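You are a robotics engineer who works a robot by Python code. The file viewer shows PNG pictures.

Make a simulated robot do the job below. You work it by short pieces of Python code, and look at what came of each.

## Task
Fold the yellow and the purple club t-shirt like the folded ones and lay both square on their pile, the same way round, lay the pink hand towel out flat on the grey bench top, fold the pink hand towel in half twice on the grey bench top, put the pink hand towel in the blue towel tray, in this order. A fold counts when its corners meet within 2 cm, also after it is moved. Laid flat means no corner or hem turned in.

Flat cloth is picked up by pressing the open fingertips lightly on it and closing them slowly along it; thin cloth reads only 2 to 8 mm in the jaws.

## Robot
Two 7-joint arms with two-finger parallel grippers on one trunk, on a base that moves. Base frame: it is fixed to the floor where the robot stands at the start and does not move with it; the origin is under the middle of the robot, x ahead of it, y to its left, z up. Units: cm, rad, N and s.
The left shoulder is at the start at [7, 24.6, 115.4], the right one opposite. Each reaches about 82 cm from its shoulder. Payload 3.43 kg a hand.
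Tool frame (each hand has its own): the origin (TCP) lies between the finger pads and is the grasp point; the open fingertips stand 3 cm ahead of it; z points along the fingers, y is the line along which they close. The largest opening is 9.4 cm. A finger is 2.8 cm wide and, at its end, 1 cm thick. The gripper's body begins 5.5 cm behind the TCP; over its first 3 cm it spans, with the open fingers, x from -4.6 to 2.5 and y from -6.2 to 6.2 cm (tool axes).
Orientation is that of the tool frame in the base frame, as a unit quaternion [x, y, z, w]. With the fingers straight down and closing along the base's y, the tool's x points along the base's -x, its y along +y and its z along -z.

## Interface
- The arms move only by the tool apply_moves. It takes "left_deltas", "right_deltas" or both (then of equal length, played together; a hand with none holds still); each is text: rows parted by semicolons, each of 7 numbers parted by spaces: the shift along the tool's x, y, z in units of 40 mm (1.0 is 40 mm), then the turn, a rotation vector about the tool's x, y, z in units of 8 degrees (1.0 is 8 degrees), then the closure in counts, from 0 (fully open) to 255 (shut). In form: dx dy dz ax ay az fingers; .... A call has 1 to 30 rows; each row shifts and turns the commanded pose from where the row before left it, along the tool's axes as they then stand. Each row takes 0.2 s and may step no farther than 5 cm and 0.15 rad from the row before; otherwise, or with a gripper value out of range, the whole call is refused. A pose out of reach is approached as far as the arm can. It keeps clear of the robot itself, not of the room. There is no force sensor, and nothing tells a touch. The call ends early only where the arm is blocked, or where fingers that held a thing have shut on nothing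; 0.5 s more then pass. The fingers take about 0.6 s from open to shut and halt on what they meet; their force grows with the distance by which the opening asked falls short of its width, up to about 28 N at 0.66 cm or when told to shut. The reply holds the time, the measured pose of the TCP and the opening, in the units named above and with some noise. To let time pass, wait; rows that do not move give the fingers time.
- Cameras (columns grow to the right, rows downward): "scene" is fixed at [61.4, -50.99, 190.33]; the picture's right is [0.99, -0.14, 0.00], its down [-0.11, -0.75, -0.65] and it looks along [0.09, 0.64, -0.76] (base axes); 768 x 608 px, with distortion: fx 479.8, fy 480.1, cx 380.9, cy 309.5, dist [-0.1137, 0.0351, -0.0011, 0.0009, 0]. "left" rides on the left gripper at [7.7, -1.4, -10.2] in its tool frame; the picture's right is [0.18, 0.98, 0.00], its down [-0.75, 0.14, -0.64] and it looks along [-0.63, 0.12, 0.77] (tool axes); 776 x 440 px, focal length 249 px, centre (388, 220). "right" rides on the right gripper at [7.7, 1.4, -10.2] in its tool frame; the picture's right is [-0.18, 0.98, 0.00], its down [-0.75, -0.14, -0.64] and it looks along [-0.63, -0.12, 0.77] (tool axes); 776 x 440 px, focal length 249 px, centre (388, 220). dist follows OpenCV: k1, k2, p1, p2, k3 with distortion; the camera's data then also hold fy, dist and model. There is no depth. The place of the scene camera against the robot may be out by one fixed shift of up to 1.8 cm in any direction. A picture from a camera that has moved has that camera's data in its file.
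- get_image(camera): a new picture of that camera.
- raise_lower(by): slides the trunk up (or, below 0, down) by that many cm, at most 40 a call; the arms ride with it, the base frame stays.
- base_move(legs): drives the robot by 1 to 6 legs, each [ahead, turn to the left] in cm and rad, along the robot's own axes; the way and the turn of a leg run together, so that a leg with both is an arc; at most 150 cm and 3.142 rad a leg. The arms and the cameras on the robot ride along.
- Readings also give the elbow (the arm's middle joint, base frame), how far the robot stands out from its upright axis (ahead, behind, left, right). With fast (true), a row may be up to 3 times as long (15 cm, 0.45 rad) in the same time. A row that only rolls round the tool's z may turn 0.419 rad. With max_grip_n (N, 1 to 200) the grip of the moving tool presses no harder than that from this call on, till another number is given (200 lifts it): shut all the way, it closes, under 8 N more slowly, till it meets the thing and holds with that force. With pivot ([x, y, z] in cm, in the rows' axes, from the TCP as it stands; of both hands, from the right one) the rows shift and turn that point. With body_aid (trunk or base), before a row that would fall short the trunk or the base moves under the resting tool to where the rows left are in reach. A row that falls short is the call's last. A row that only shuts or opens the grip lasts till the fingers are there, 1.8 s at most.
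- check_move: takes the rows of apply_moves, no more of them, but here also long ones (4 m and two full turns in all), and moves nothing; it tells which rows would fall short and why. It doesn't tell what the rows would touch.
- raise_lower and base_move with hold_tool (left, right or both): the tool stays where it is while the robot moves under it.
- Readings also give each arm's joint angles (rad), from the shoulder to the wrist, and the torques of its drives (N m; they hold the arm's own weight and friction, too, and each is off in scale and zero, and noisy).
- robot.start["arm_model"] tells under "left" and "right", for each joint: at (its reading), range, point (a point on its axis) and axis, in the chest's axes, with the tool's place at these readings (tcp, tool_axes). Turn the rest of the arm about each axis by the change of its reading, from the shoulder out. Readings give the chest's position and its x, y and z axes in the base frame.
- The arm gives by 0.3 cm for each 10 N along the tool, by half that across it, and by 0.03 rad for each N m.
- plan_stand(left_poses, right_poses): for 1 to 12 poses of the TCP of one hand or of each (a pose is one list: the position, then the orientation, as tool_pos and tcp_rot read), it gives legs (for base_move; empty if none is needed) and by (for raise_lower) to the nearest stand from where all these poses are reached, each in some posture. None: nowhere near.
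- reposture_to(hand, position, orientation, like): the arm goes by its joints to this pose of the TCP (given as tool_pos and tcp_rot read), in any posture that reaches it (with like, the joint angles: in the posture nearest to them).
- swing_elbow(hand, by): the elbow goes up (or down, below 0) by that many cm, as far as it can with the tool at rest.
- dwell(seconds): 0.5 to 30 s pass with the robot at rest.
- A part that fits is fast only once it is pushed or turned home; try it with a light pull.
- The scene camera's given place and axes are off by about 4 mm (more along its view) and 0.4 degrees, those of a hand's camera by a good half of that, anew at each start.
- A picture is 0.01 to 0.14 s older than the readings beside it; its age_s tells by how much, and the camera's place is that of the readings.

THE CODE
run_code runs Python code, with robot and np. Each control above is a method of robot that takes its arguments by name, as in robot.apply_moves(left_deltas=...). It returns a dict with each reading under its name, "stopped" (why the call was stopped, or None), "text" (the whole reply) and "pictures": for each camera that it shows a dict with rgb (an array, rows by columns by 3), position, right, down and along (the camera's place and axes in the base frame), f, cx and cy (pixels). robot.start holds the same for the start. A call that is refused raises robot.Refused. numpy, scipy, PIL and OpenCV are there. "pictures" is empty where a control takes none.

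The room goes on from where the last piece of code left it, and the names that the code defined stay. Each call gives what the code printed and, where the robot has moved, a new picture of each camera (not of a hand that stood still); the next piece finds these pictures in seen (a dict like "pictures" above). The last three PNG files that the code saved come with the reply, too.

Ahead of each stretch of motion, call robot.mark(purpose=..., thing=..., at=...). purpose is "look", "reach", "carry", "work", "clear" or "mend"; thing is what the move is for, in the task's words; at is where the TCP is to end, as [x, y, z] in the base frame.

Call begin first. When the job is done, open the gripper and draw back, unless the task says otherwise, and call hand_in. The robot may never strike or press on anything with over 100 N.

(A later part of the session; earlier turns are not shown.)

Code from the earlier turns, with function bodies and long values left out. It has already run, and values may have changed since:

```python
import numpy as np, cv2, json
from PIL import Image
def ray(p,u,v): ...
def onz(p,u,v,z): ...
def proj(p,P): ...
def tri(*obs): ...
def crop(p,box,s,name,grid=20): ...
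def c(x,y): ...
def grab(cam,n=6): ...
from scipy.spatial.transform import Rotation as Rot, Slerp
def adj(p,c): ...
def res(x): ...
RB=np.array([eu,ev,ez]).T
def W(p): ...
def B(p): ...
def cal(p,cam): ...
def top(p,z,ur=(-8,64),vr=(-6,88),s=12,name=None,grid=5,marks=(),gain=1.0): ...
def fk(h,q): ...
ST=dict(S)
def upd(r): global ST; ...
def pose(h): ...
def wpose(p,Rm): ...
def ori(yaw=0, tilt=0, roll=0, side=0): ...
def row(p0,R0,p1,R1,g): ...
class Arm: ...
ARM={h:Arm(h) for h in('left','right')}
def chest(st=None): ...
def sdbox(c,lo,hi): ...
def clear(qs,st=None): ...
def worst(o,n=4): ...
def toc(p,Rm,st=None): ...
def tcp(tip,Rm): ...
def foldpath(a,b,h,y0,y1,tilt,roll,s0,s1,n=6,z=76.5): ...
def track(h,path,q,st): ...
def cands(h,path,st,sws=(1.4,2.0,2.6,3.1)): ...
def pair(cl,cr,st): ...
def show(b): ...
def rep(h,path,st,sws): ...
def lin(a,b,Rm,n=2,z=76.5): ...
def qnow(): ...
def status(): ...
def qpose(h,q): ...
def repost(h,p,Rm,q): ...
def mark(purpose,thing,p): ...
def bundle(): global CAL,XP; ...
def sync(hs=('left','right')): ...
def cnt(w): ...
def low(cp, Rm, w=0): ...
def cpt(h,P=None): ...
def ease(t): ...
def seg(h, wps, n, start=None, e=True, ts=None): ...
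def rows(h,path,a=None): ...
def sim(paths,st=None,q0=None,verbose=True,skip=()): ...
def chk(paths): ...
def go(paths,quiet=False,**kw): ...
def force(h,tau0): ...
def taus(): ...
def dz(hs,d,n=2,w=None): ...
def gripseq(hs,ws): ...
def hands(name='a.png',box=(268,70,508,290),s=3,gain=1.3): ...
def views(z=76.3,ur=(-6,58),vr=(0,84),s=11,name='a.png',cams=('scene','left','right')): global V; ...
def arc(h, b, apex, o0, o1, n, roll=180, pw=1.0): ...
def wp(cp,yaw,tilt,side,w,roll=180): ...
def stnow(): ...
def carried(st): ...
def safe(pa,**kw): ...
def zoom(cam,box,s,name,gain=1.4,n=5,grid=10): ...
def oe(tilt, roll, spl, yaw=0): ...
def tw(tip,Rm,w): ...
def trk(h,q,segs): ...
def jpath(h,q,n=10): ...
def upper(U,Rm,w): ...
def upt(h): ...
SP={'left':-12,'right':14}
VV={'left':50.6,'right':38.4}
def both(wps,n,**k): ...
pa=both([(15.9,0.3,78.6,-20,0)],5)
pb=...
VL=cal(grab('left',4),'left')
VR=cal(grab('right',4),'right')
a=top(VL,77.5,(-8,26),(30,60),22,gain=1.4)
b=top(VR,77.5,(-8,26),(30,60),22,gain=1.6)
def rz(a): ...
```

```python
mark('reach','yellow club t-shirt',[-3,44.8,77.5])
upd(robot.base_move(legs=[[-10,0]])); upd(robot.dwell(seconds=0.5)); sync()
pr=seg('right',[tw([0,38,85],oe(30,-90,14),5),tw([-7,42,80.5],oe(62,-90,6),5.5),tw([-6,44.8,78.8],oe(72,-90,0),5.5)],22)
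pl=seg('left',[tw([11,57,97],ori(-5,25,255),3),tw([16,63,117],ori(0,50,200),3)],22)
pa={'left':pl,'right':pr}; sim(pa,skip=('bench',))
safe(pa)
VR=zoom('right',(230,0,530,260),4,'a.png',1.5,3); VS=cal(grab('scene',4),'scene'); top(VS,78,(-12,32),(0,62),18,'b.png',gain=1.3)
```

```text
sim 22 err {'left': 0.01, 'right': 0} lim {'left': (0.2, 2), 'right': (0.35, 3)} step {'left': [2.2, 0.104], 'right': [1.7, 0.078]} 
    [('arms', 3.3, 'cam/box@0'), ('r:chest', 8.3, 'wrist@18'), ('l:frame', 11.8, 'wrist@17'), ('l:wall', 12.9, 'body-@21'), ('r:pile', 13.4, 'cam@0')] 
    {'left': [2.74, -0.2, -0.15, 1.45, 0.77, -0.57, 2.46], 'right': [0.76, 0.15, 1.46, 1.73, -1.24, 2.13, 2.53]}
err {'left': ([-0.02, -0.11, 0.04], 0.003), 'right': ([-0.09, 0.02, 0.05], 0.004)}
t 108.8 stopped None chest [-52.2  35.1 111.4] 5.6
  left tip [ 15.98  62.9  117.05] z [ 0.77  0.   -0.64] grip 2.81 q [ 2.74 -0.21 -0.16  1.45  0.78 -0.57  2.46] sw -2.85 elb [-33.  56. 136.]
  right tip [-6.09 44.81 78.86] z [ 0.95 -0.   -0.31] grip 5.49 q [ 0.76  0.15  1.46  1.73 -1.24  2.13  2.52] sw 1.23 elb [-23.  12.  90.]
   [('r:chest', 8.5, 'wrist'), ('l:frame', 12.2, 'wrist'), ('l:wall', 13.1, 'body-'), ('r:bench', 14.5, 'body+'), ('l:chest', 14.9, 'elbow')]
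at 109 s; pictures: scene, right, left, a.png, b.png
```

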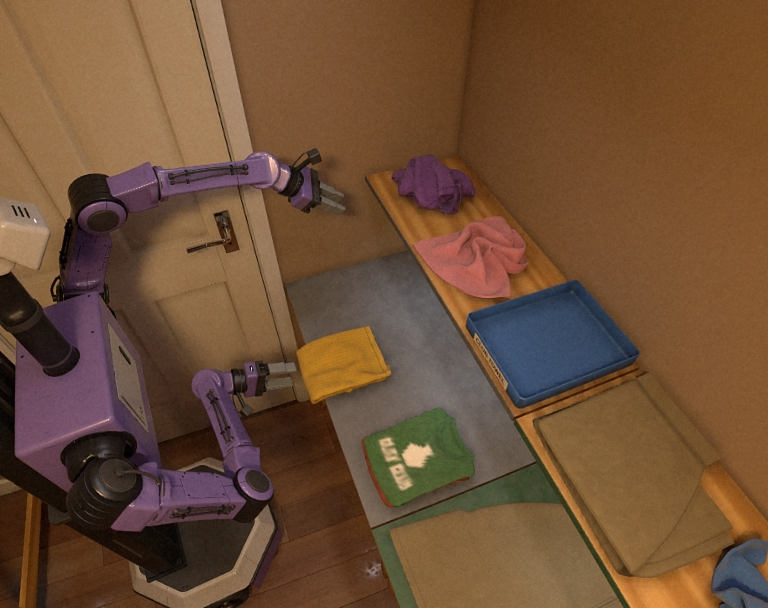

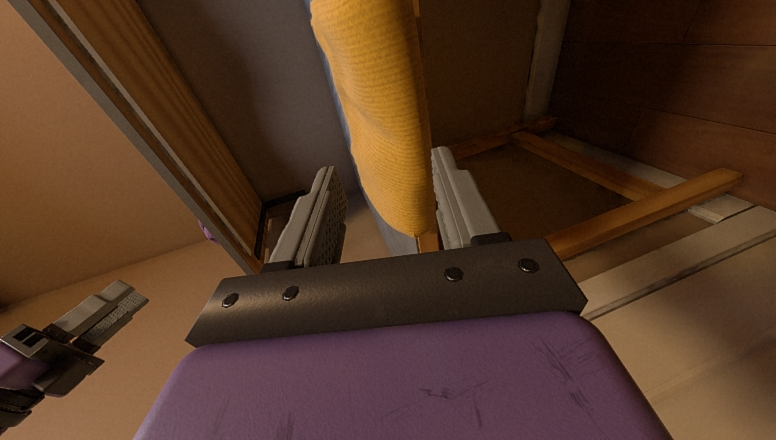

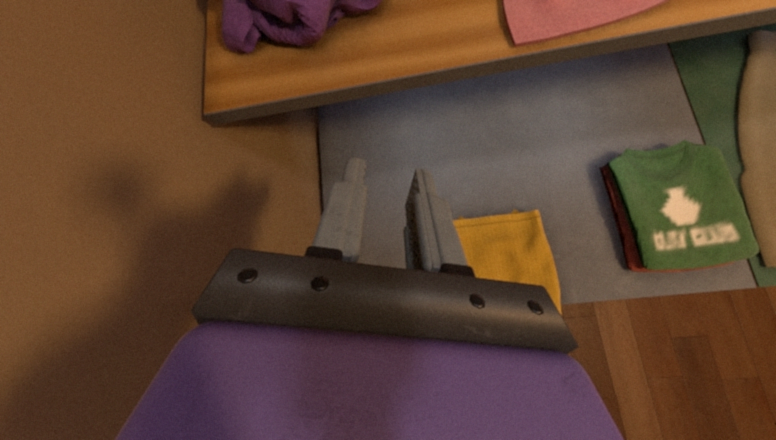

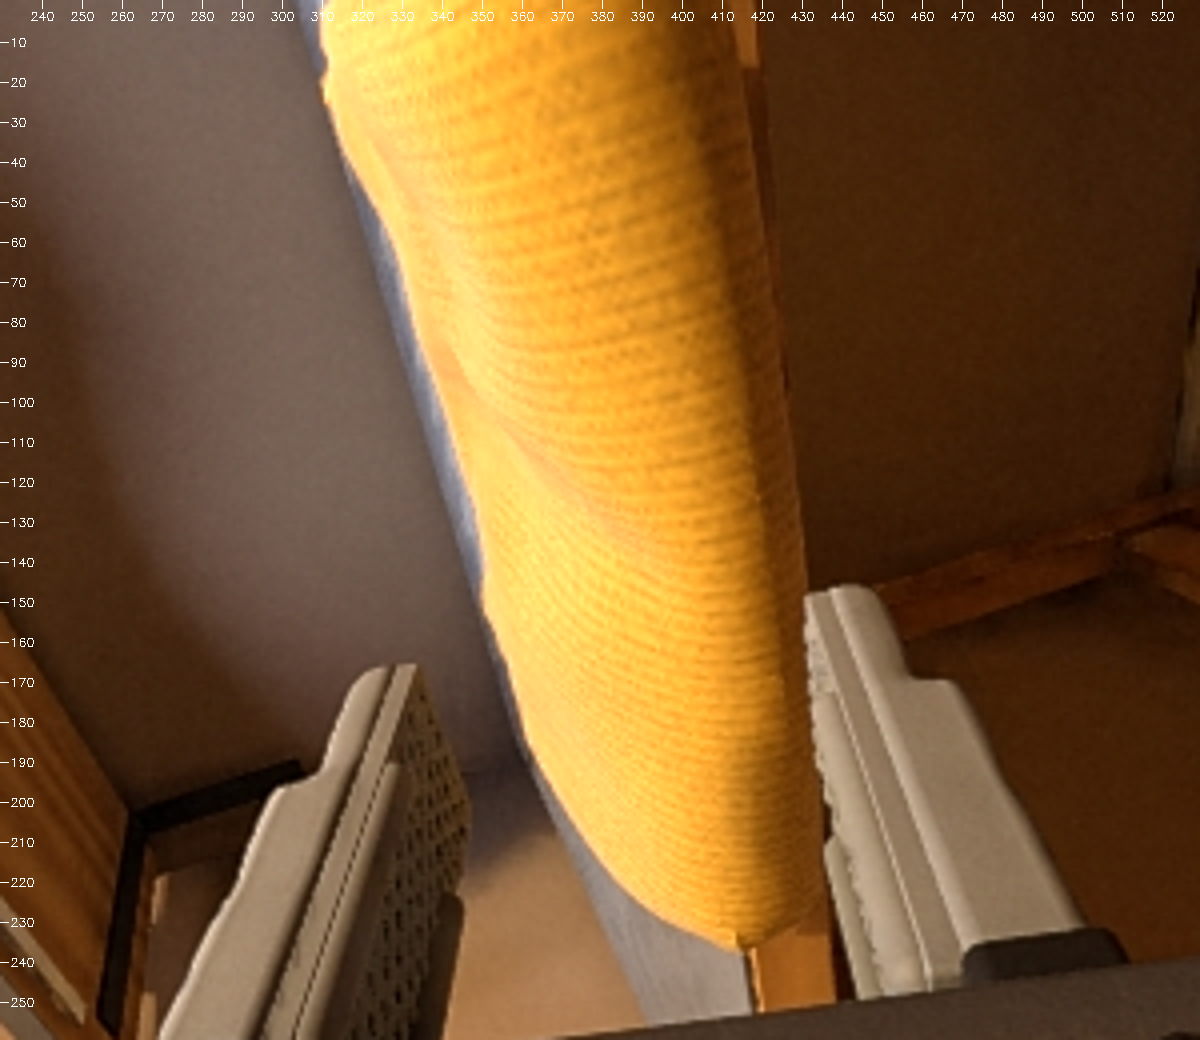

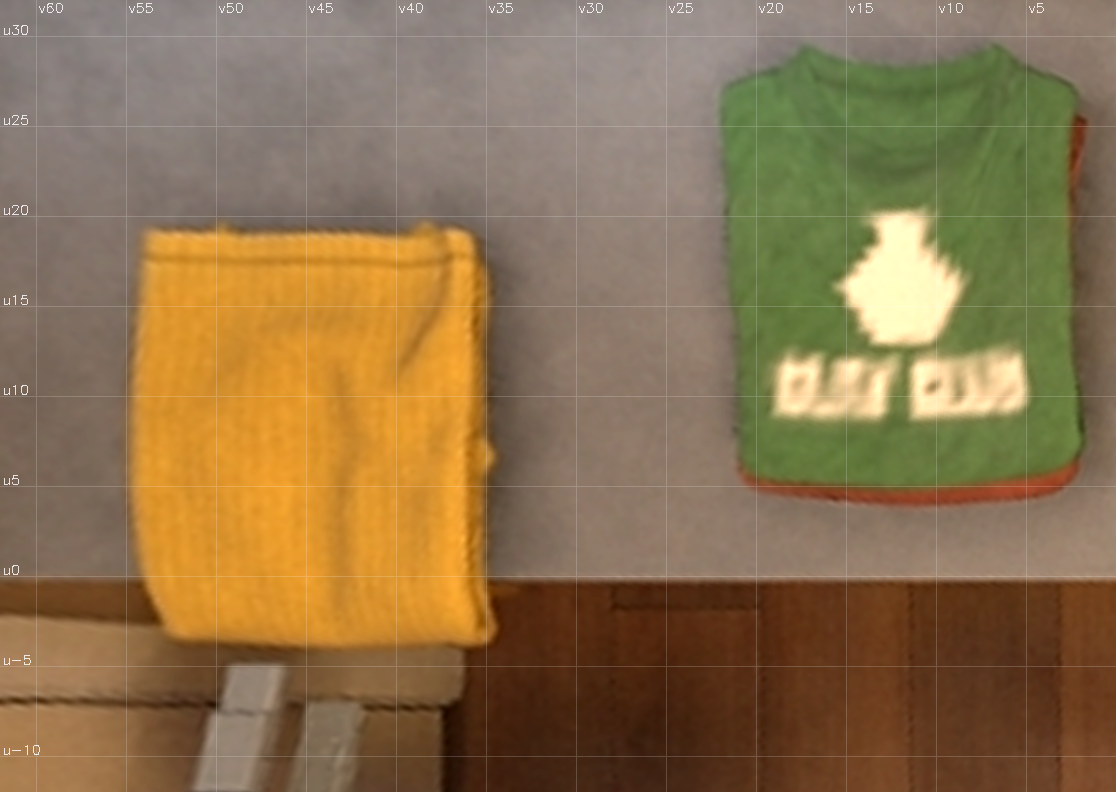

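```python
def onax(p,u,v,ax,val):
    o,d=ray(p,u,v); o=B(o); d=d@RB; return o+d*(val-o[ax])/d[ax]
for q in((430,150),(424,100),(418,150),(410,80),(350,150),(414,236)): print(q,[onax(VR,*q,0,u).round(1) for u in(-3.5,-2,1)])
Rg=oe(72,-90,0)
def lower(Lw,Rm,w):
    n=Rm[:,1]*np.sign(Rm[2,1]); return (np.asarray(Lw,float)+n*w/2-3*Rm[:,2],Rm,w)
pr=seg('right',[lower([-5,44.7,74.6],Rg,7),lower([-0.45,44.7,73.9],Rg,7)],7)
mark('reach','yellow club t-shirt',pr[-1][0])
safe({'right':pr}); VR=zoom('right',(230,0,530,260),4,'a.png',1.5,3)
```

```text
(430, 150) [array([-3.5, 45.2, 74.6]), array([-2. , 46. , 73.9]), array([ 1. , 47.5, 72.6])]
(424, 100) [array([-3.5, 41.8, 74.7]), array([-2. , 42.2, 74.1]), array([ 1. , 43.1, 72.8])]
(418, 150) [array([-3.5, 44.9, 75.5]), array([-2. , 45.7, 74.9]), array([ 1. , 47.2, 73.8])]
(410, 80) [array([-3.5, 40.4, 75.5]), array([-2. , 40.8, 75. ]), array([ 1. , 41.4, 73.8])]
(350, 150) [array([-3.5, 43.5, 80.1]), array([-2. , 44.1, 80. ]), array([ 1. , 45.3, 79.8])]
(414, 236) [array([-3.5, 52.9, 76.8]), array([-2. , 54.4, 76.3]), array([ 1. , 57.4, 75.4])]
err {'right': ([-0.01, 0.02, 0.02], 0.004)}
t 110.7 stopped None chest [-52.2  35.1 111.4] 5.6
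  left tip [ 15.98  62.95 117.  ] z [ 0.77  0.   -0.64] grip 2.81 q [ 2.74 -0.21 -0.16  1.45  0.78 -0.57  2.46] sw -2.85 elb [-33.  56. 136.]
  right tip [ 0.62 44.71 77.26] z [ 0.95 -0.   -0.31] grip 7.0 q [ 0.8   0.15  1.52  1.55 -1.05  1.87  2.69] sw 1.28 elb [-22.  12.  91.]
   [('r:bench', 7.6, 'body+'), ('l:frame', 12.1, 'wrist'), ('r:chest', 12.3, 'elbow'), ('l:wall', 13.0, 'body-'), ('l:chest', 14.9, 'elbow')]
at 111 s; pictures: scene, right, a.png
```

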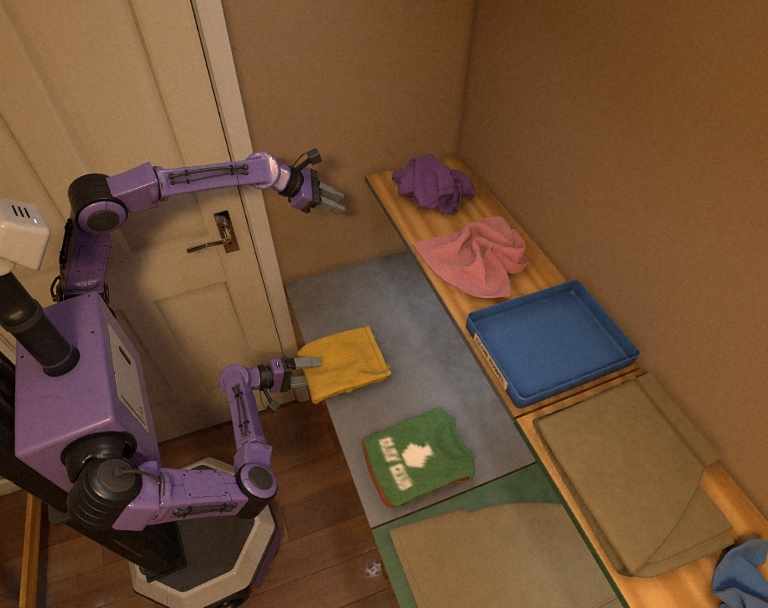

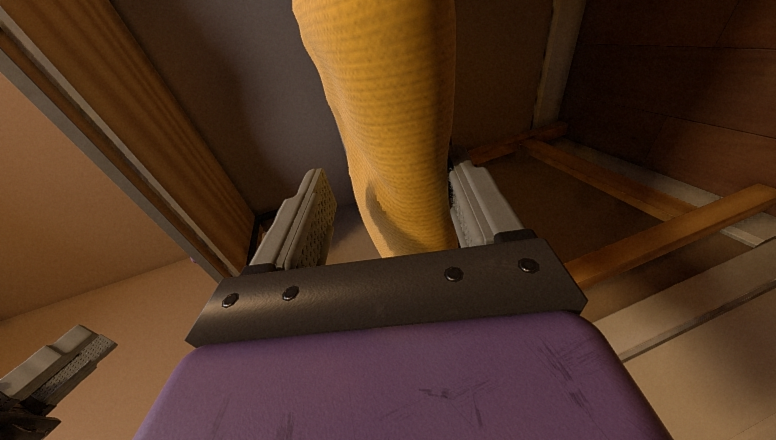

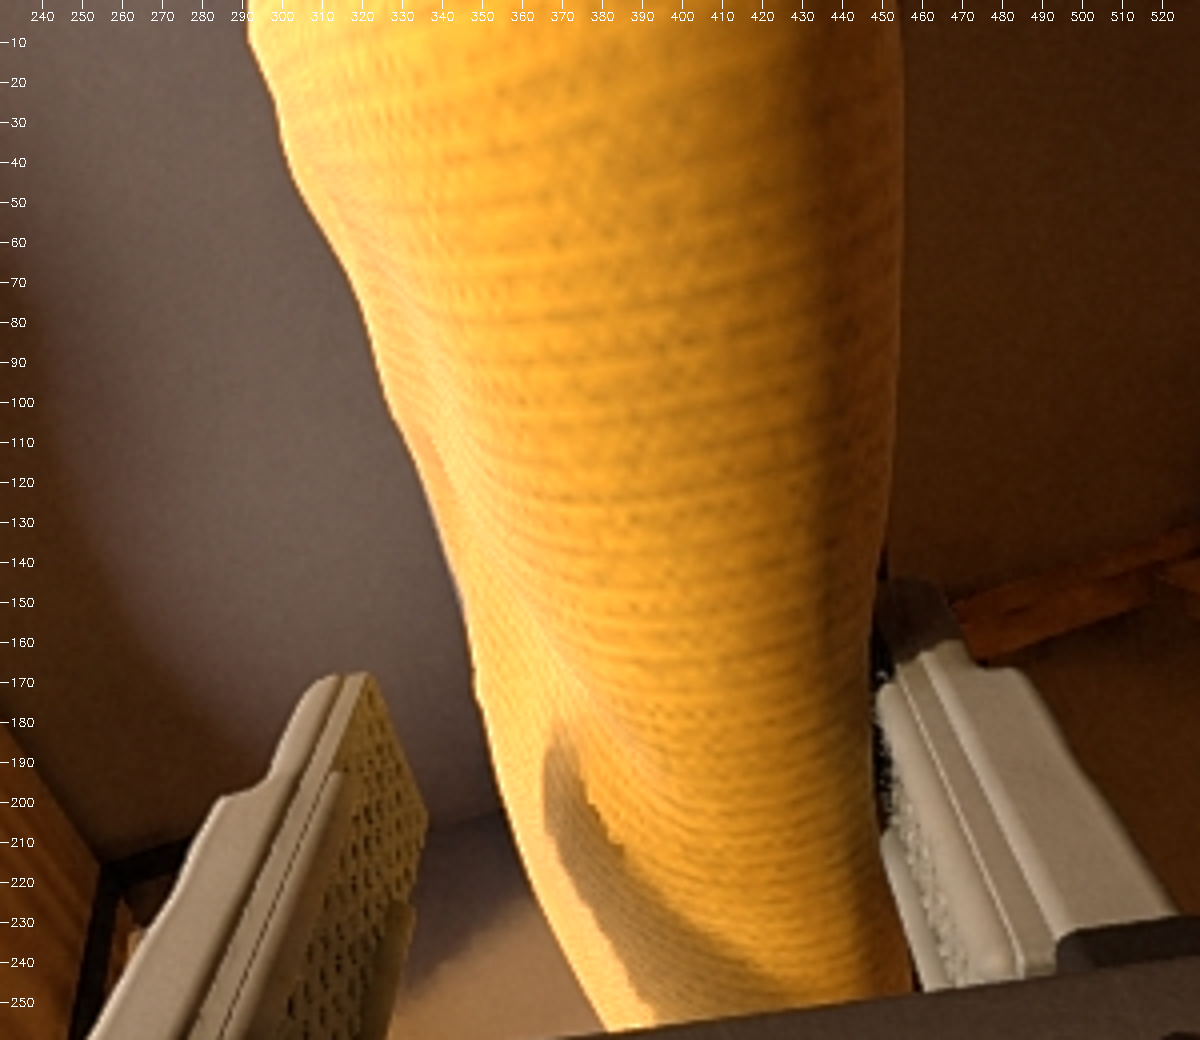

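```python
pr=seg('right',[lower([-0.4,44.7,75.3],Rg,4.2),lower([-0.35,44.7,76.1],Rg,1.3)],8,e=False)
pr+=[(pr[-1][0]+np.array([0,0,.15*i]),Rg,0) for i in(1,2,3)]
go({'right':pr},quiet=True); print('grip',ST['right_grip_width'])
p1=seg('right',[tw([1,44.7,84],oe(58,-90,0),0),tw([4,44.7,93],oe(35,-90,0),0),tw([8,44.2,100],oe(12,-90,0),0),tw([10,43,103.5],oe(3,-90,0),0)],24)
sim({'right':p1},skip=('bench',))
mark('carry','yellow club t-shirt',[5.5,11.5,81.5])
if ST['right_grip_width']>.6: safe({'right':p1})
VS=zoom('scene',(260,240,480,440),6,'a.png',n=3)
```

```text
grip 1.05
sim 24 err {'right': 0} lim {'right': (0.14, 2)} step {'right': [1.7, 0.072]} 
    [('arms', 7.7, 'body+/wrist@19'), ('l:frame', 12.1, 'wrist@0'), ('r:chest', 12.5, 'elbow@0'), ('l:wall', 13.0, 'body-@0'), ('r:shelf', 14.0, 'body-@23')] 
    {'right': [1.67, -0.26, 2.2, 0.43, 0.12, 2.37, 1.4]}
err {'right': ([-0.01, 0.02, 0.06], 0.003)}
t 120.0 stopped None chest [-52.2  35.1 111.4] 5.6
  left tip [ 15.98  62.96 116.99] z [ 0.77  0.   -0.64] grip 2.81 q [ 2.74 -0.21 -0.16  1.45  0.78 -0.57  2.46] sw -2.85 elb [-33.  56. 136.]
  right tip [  9.99  43.02 103.56] z [ 0.05 -0.   -1.  ] grip 0.99 q [ 1.68 -0.26  2.19  0.43  0.14  2.37  1.4 ] sw 1.16 elb [-17.  23. 116.]
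   [('arms', 9.1, 'body+/wrist'), ('l:frame', 12.1, 'wrist'), ('l:wall', 13.0, 'body-'), ('r:shelf', 14.1, 'body-'), ('l:chest', 14.9, 'elbow')]
at 121 s; pictures: scene, right, a.png
```

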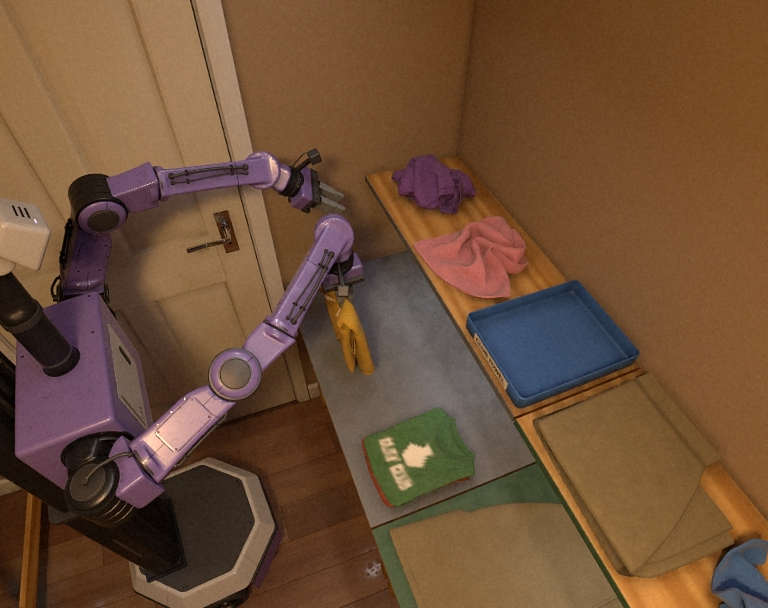

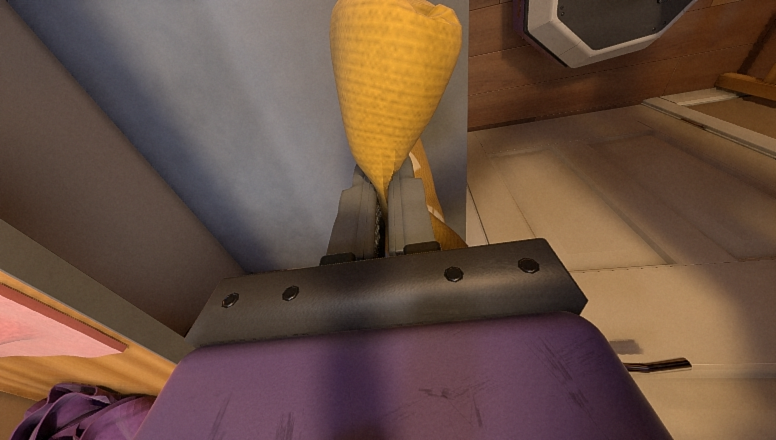

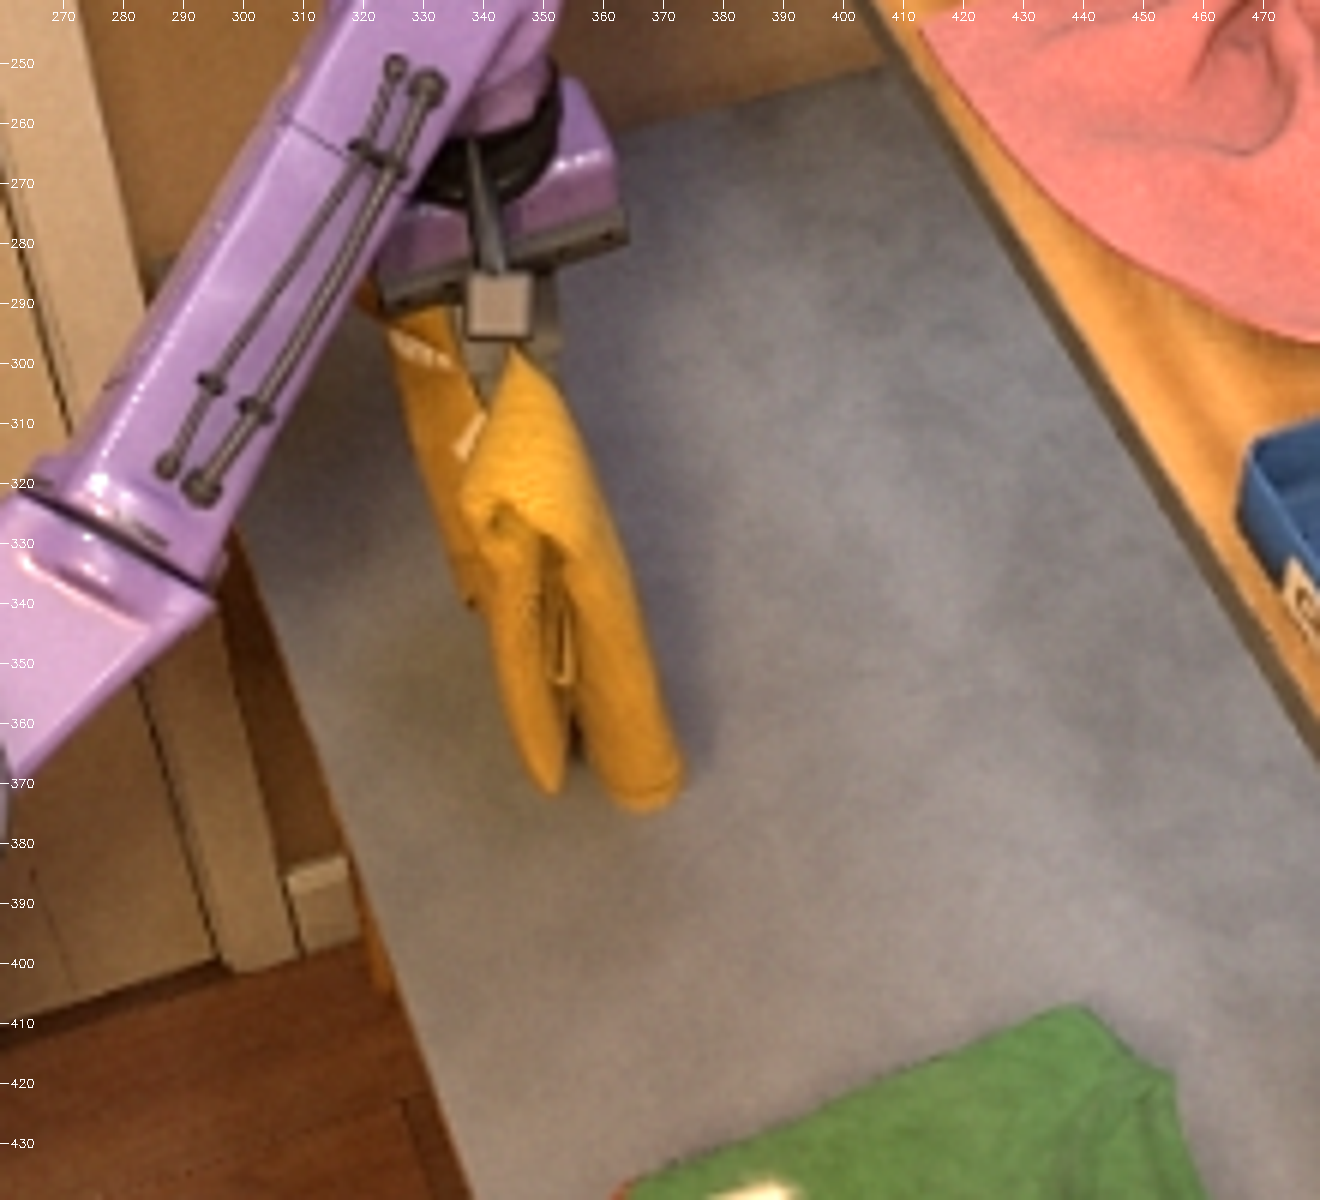

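```python
p2=seg('right',[tw([10.5,34,104],ori(0,2,225),0),tw([11.5,24,104],ori(0,2,165),0),tw([13,15,104],ori(0,5,105),0),tw([16,11.6,103.8],ori(1,22,90),0),tw([20,11.6,103],ori(1,45,90),0)],38)
sim({'right':p2},skip=('bench',))
safe({'right':p2}); upd(robot.dwell(seconds=0.5))
VS=zoom('scene',(330,330,530,530),6,'a.png',n=3); VL=zoom('left',(520,0,776,300),4,'b.png',n=3)
```

```text
sim 38 err {'right': 0} lim {'right': (0.17, 2)} step {'right': [1.2, 0.133]} 
    [('r:tray', 9.4, 'cam@19'), ('r:shelf', 9.5, 'f+@37'), ('arms', 9.6, 'body+/wrist@0'), ('l:frame', 12.1, 'wrist@0'), ('l:wall', 13.0, 'body-@0')] 
    {'right': [1.47, 0.94, 1.91, 1.6, 0.57, 1.46, -1.24]}
err {'right': ([0.0, -0.01, 0.05], 0.007)}
t 130.4 stopped None chest [-52.1  35.1 111.4] 5.6
  left tip [ 16.01  62.91 116.99] z [ 0.77  0.   -0.64] grip 2.81 q [ 2.74 -0.21 -0.16  1.45  0.78 -0.57  2.46] sw -2.85 elb [-33.  56. 136.]
  right tip [ 20.    11.61 103.05] z [ 0.71  0.02 -0.71] grip 0.88 q [ 1.54  0.95  1.82  1.6   0.63  1.42 -1.21] sw 1.38 elb [-22.  -9. 112.]
   [('r:shelf', 9.5, 'f+'), ('r:tray', 10.5, 'f+'), ('l:frame', 12.1, 'wrist'), ('l:wall', 13.0, 'body-'), ('l:chest', 14.9, 'elbow')]
at 132 s; pictures: scene, right, a.png, b.png
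```

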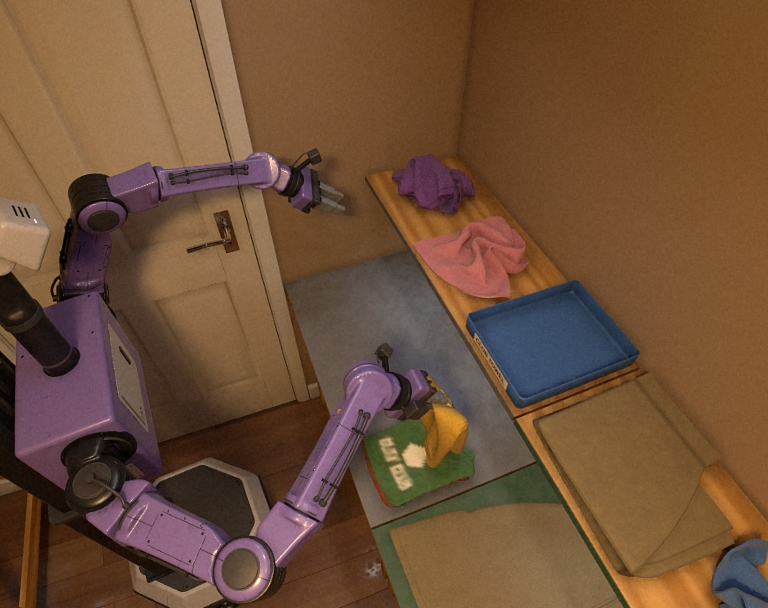

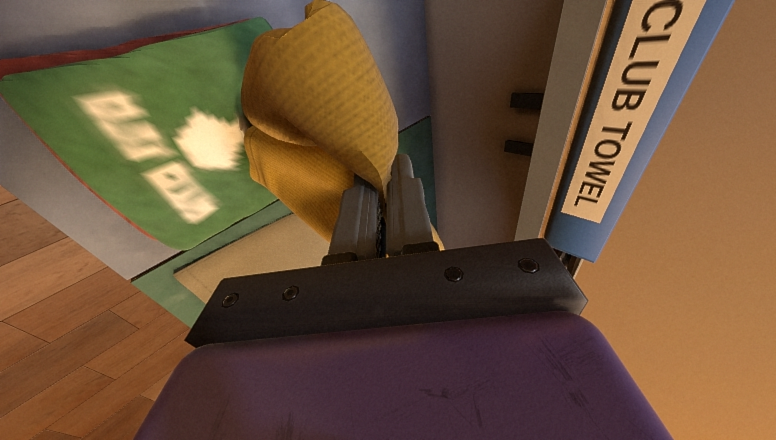

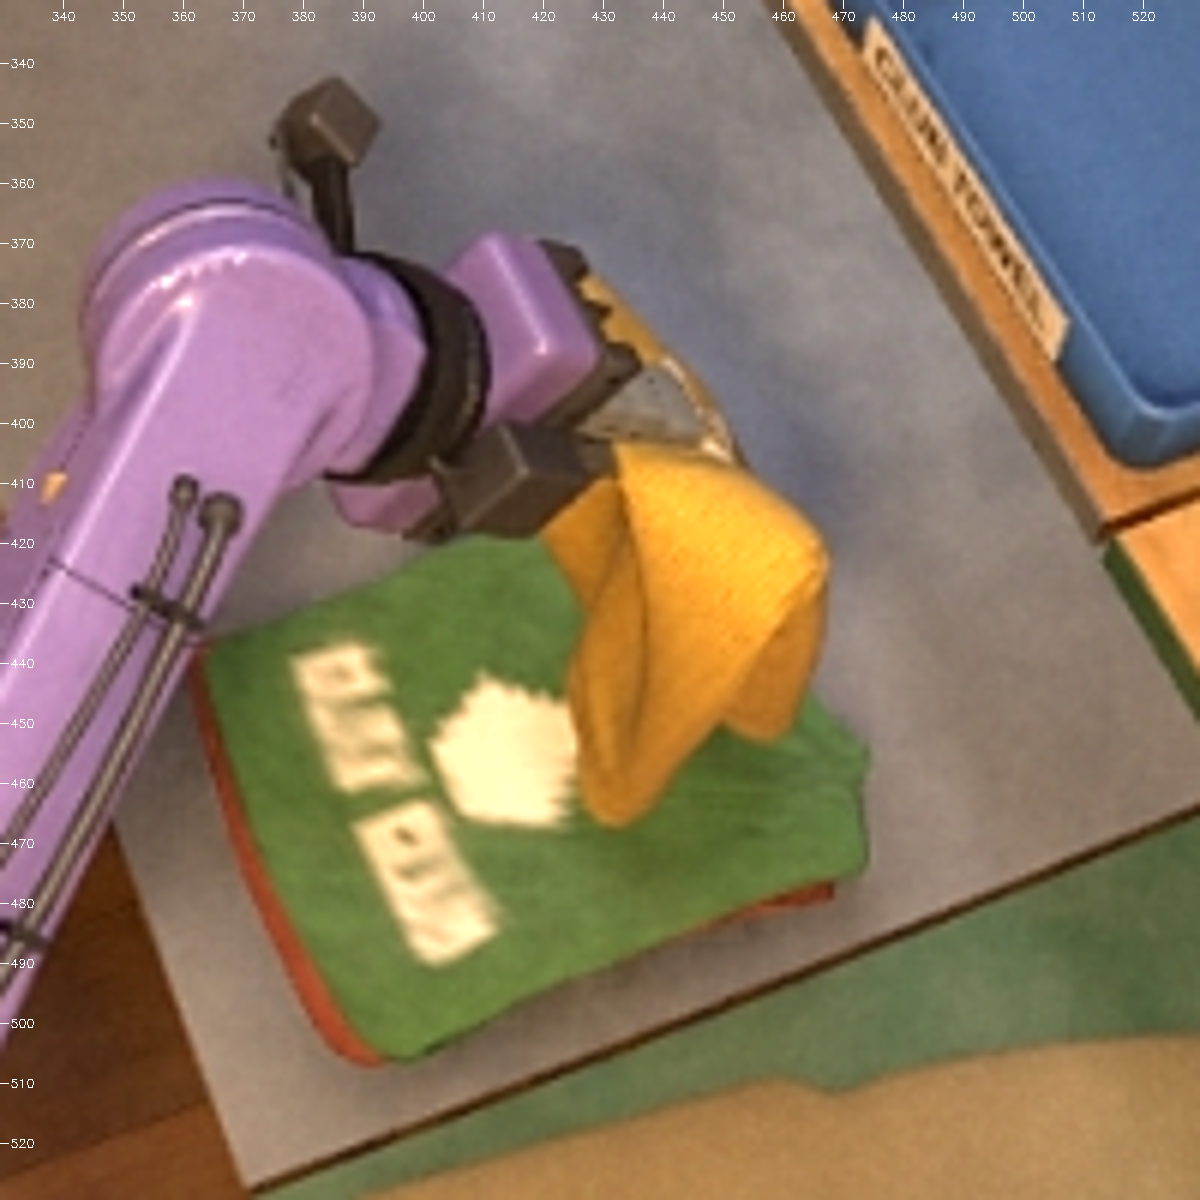

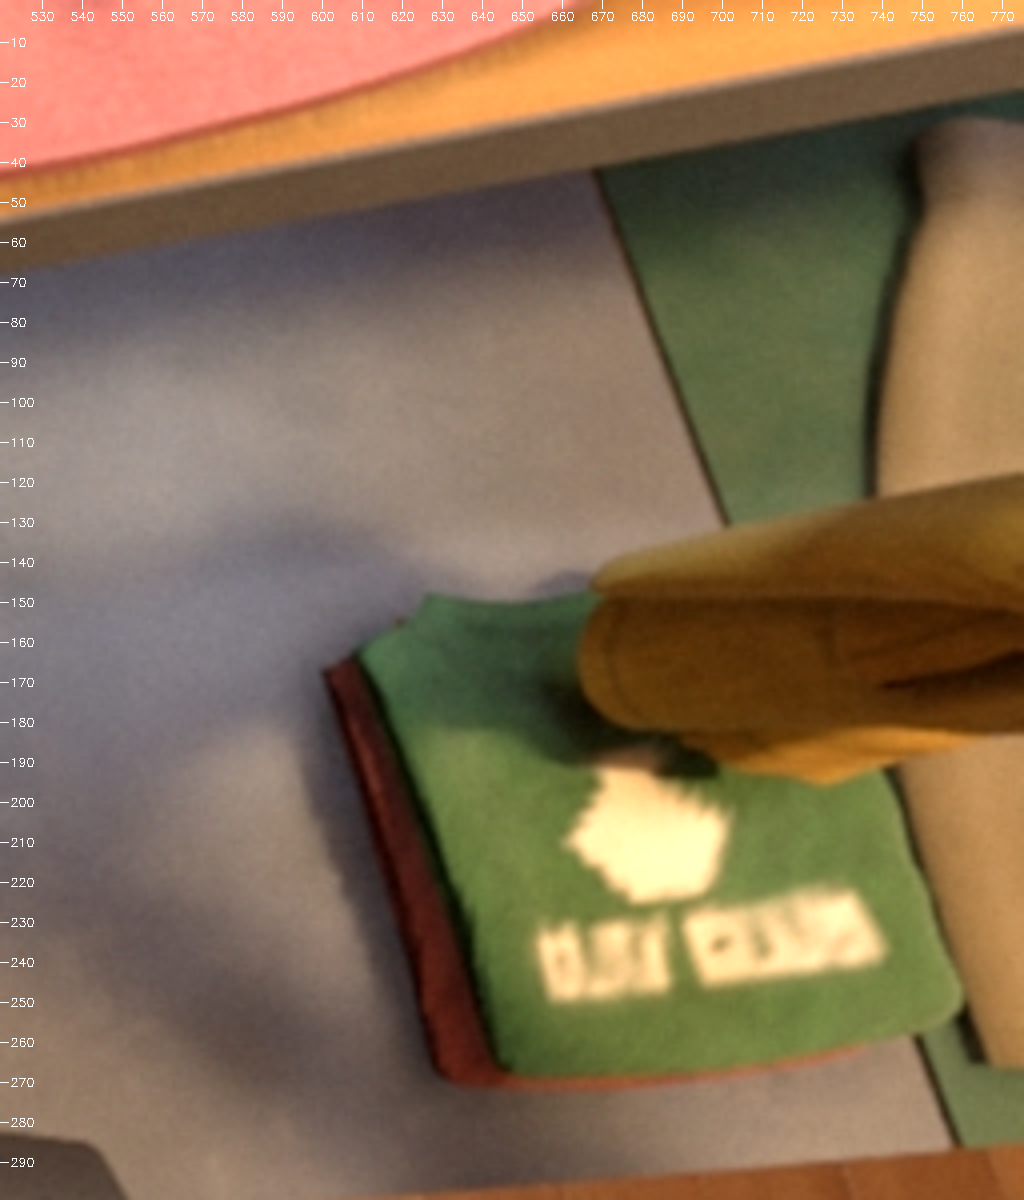

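```python
VR=zoom('right',(200,0,460,260),4.5,'a.png',1.6,3)
def T3(*o):
    X,e=tri(*o); return B(X).round(1),e
print('hemR',T3((VS,432,466),(VL,727,195)),T3((VS,432,466),(VR,247,170)))
for z in(81,83,85): print(z,'S hemR',B(onz(VS,432,466,z)).round(1),'S colR',B(onz(VS,456,452,z)).round(1),'L colL',B(onz(VL,667,146,z)).round(1),'L hemL',B(onz(VL,665,165,z)).round(1),B(onz(VL,675,180,z)).round(1),'L 727',B(onz(VL,727,195,z)).round(1))
```

```text
hemR (array([17.3,  6.5, 82. ]), [0.39, 0.39]) (array([17.8,  7.2, 80. ]), [0.38, 0.38])
81 S hemR [17.9  6.8 81. ] S colR [24.7  7.9 81. ] L colL [27.7 12.2 81. ] L hemL [24.1 13.6 81. ] [21.  12.8 81. ] L 727 [17.   5.5 81. ]
83 S hemR [17.4  6.2 83. ] S colR [24.1  7.2 83. ] L colL [27.  14.2 83. ] L hemL [23.5 15.5 83. ] [20.6 14.7 83. ] L 727 [16.8  7.7 83. ]
85 S hemR [17.   5.5 85. ] S colR [23.5  6.5 85. ] L colL [26.4 16.1 85. ] L hemL [23.  17.4 85. ] [20.2 16.6 85. ] L 727 [16.5  9.9 85. ]
at 132 s; pictures: a.png
```

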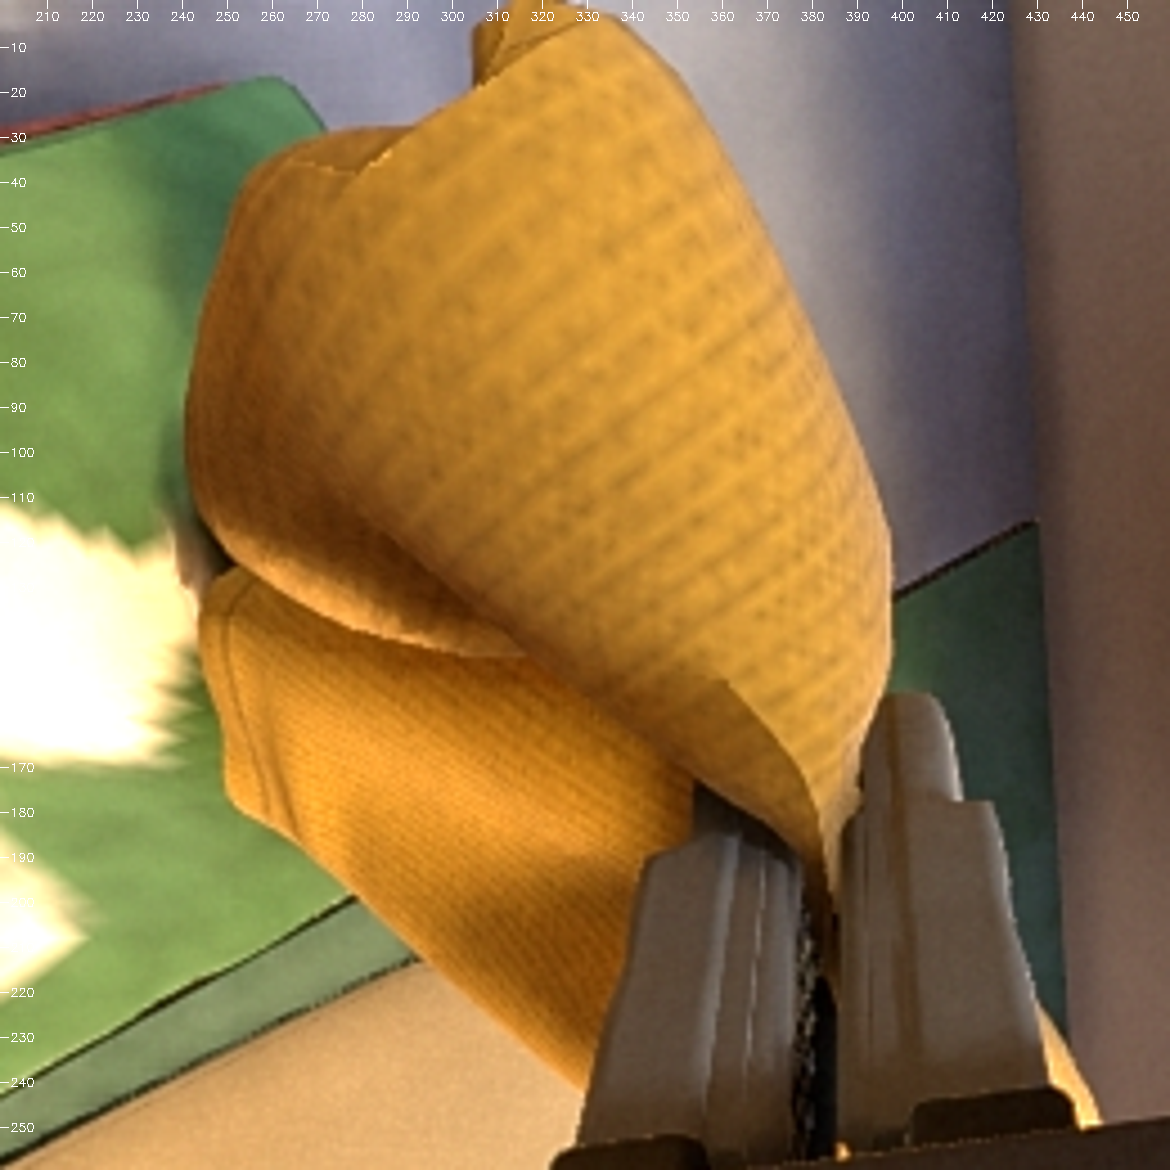

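```python
p2=seg('right',[tw([18,22,103.5],ori(0,18,90),0),tw([18.5,36.5,101.5],ori(0,0,90),0)],16)
sim({'right':p2},skip=('bench',))
mark('mend','yellow club t-shirt',[-3,36.5,78])
safe({'right':p2}); upd(robot.dwell(seconds=0.5))
VS=zoom('scene',(320,250,470,420),7,'a.png',n=3); VL=zoom('left',(440,60,740,330),4,'b.png',n=3)
```

```text
sim 16 err {'right': 5.16} lim {'right': (0.0, 4)} step {'right': [2.1, 0.08]} 
    [('r:shelf', 7.0, 'body+@11'), ('r:tray', 8.4, 'body+@9'), ('arms', 10.7, 'f+/cam@15'), ('l:frame', 12.1, 'wrist@0'), ('l:wall', 13.0, 'body-@0')] 
    {'right': [1.99, -0.17, 0.8, 0.43, 1.98, 1.87, -1.65]}
NOT RUN: right hand would fall short: row 13, 14, 15, 16 (row 13: the arm is stretched; short by 2.0 cm and 0.035 rad; no clear posture reaches the last pose from here; it does with the base 10.0 cm ahead and 0.0 to the left; with body_aid the robot looks for a place from which the rows are in reach)
at 133 s; pictures: scene, a.png, b.png
```

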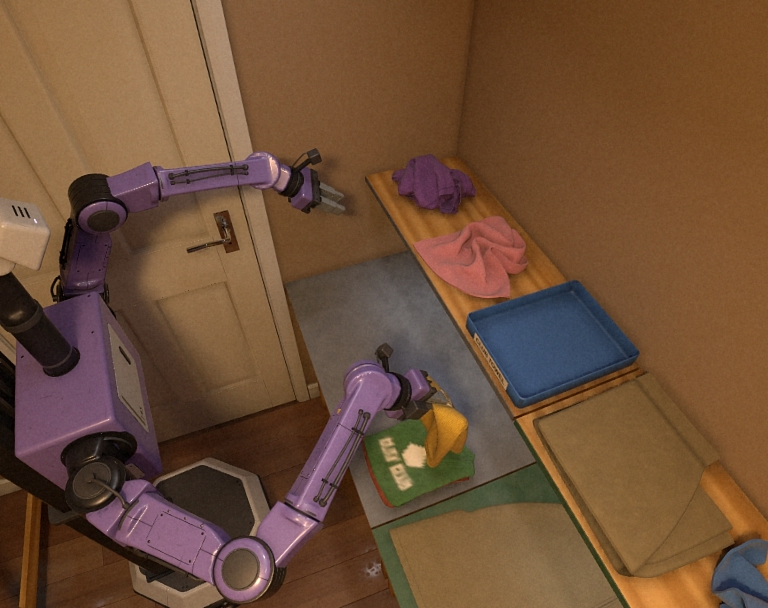

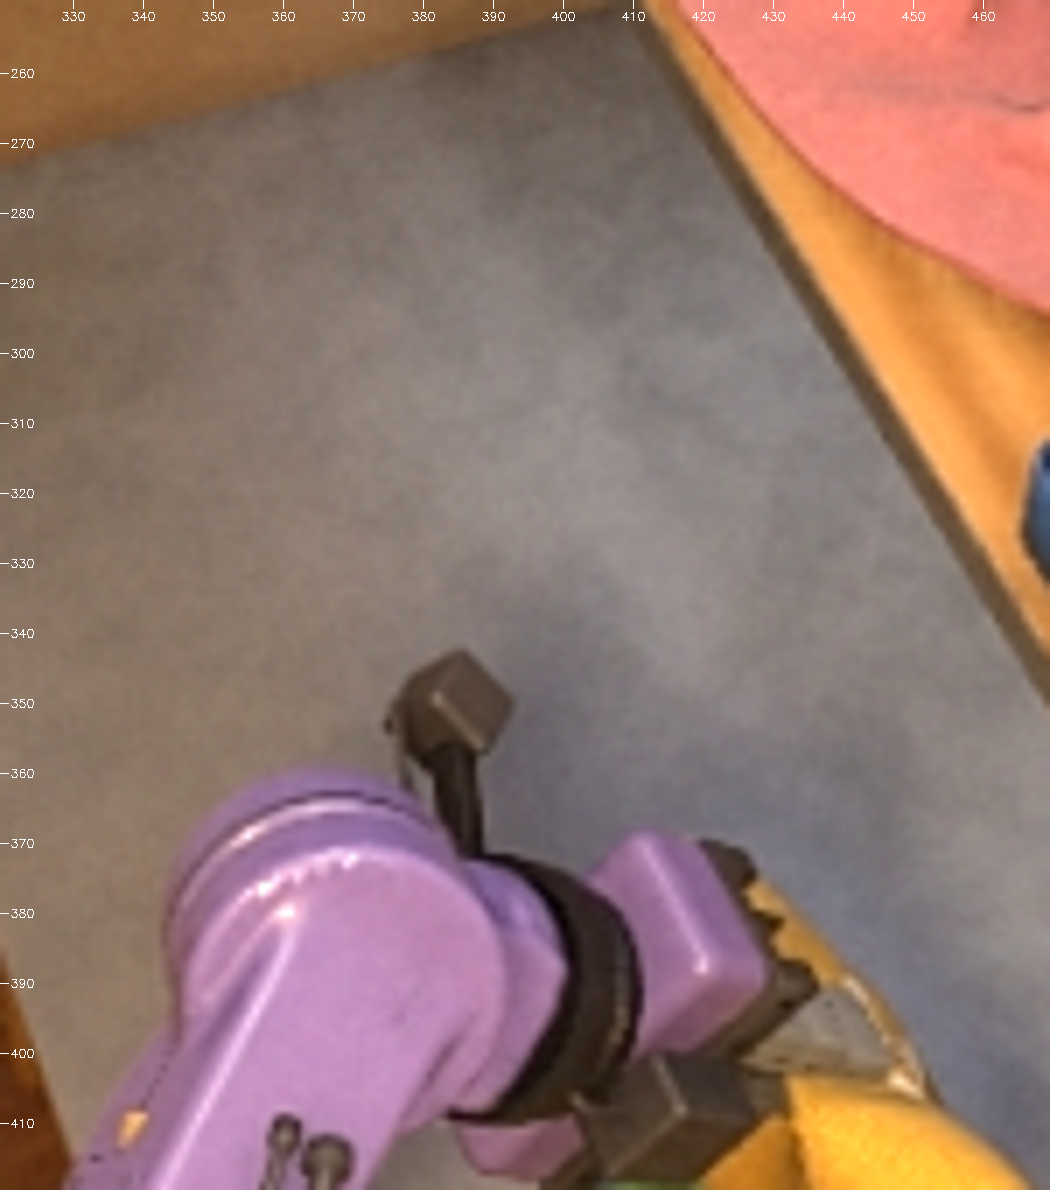

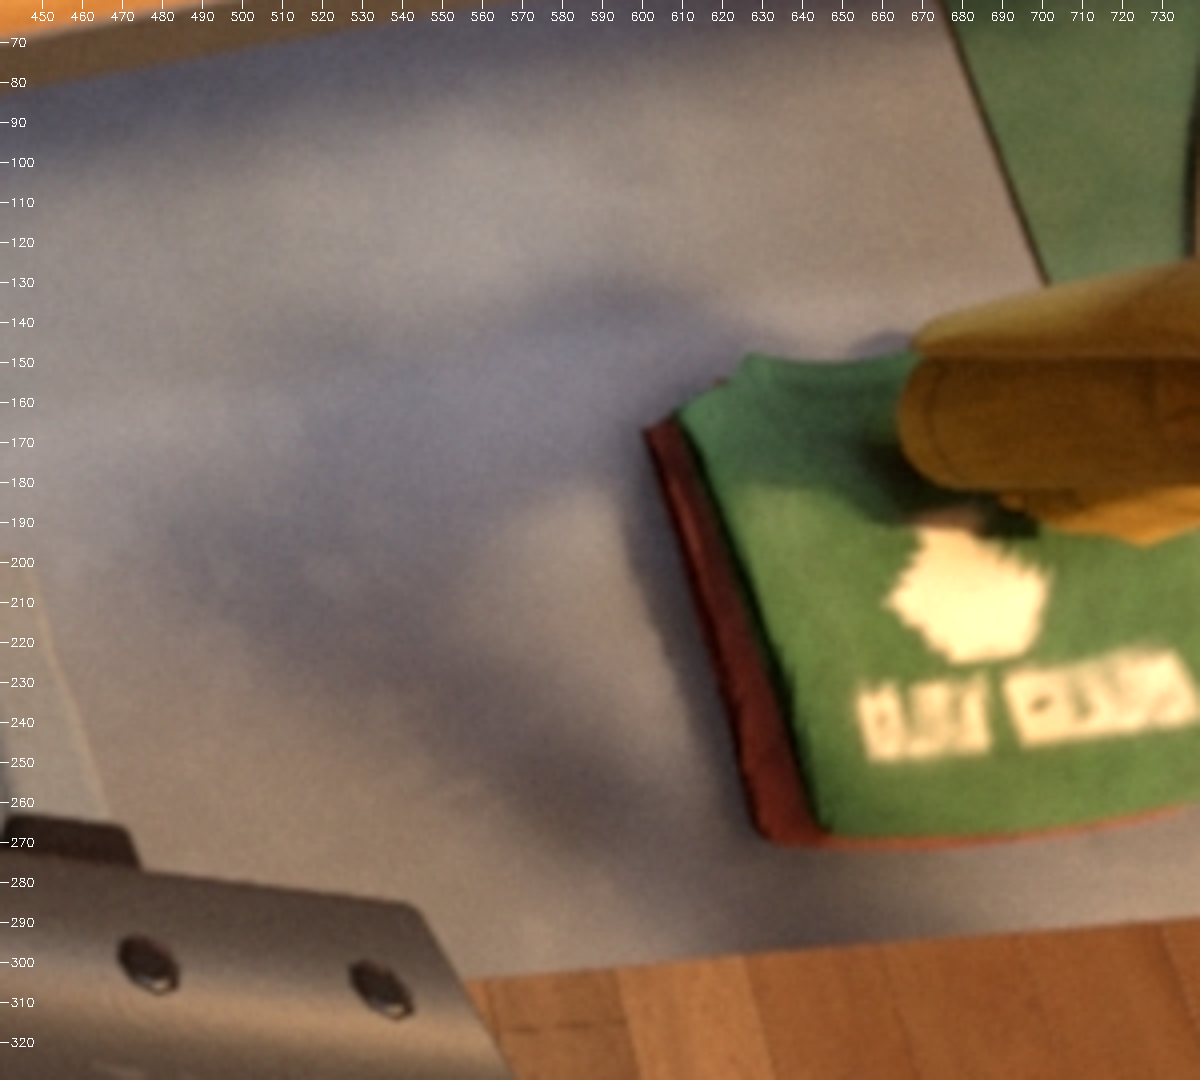

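```python
p2=seg('right',[tw([15,22,103.5],ori(0,15,90),0),tw([11.5,35.7,102],ori(0,-3,90),0)],16)
sim({'right':p2},skip=('bench',))
if safe({'right':p2}): upd(robot.dwell(seconds=0.5))
VS=zoom('scene',(300,260,450,430),7,'a.png',n=3); VL=zoom('left',(440,100,740,370),4,'b.png',n=3)
```

```text
sim 16 err {'right': 0} lim {'right': (0.36, 2)} step {'right': [2.1, 0.086]} 
    [('r:shelf', 9.6, 'f+@0'), ('r:tray', 10.6, 'f+@0'), ('l:frame', 12.1, 'wrist@0'), ('l:wall', 13.0, 'body-@0'), ('arms', 13.8, 'f+/cam@15')] 
    {'right': [1.79, -0.04, 1.56, 0.51, 0.92, 2.25, -1.72]}
err {'right': ([-0.09, 0.02, 0.07], 0.003)}
t 136.1 stopped None chest [-52.2  35.2 111.3] 5.6
  left tip [ 15.99  63.02 116.98] z [ 0.77  0.   -0.64] grip 2.81 q [ 2.74 -0.21 -0.16  1.45  0.78 -0.57  2.46] sw -2.85 elb [-33.  56. 136.]
  right tip [ 11.41  35.73 102.07] z [-0.05  0.   -1.  ] grip 0.85 q [ 1.8  -0.02  1.54  0.54  0.95  2.24 -1.7 ] sw 1.77 elb [-15.  18. 118.]
   [('r:shelf', 11.2, 'body+'), ('l:frame', 12.0, 'wrist'), ('l:wall', 12.9, 'body-'), ('arms', 13.7, 'f+/cam'), ('l:chest', 14.9, 'elbow')]
at 138 s; pictures: scene, right, a.png, b.png
```

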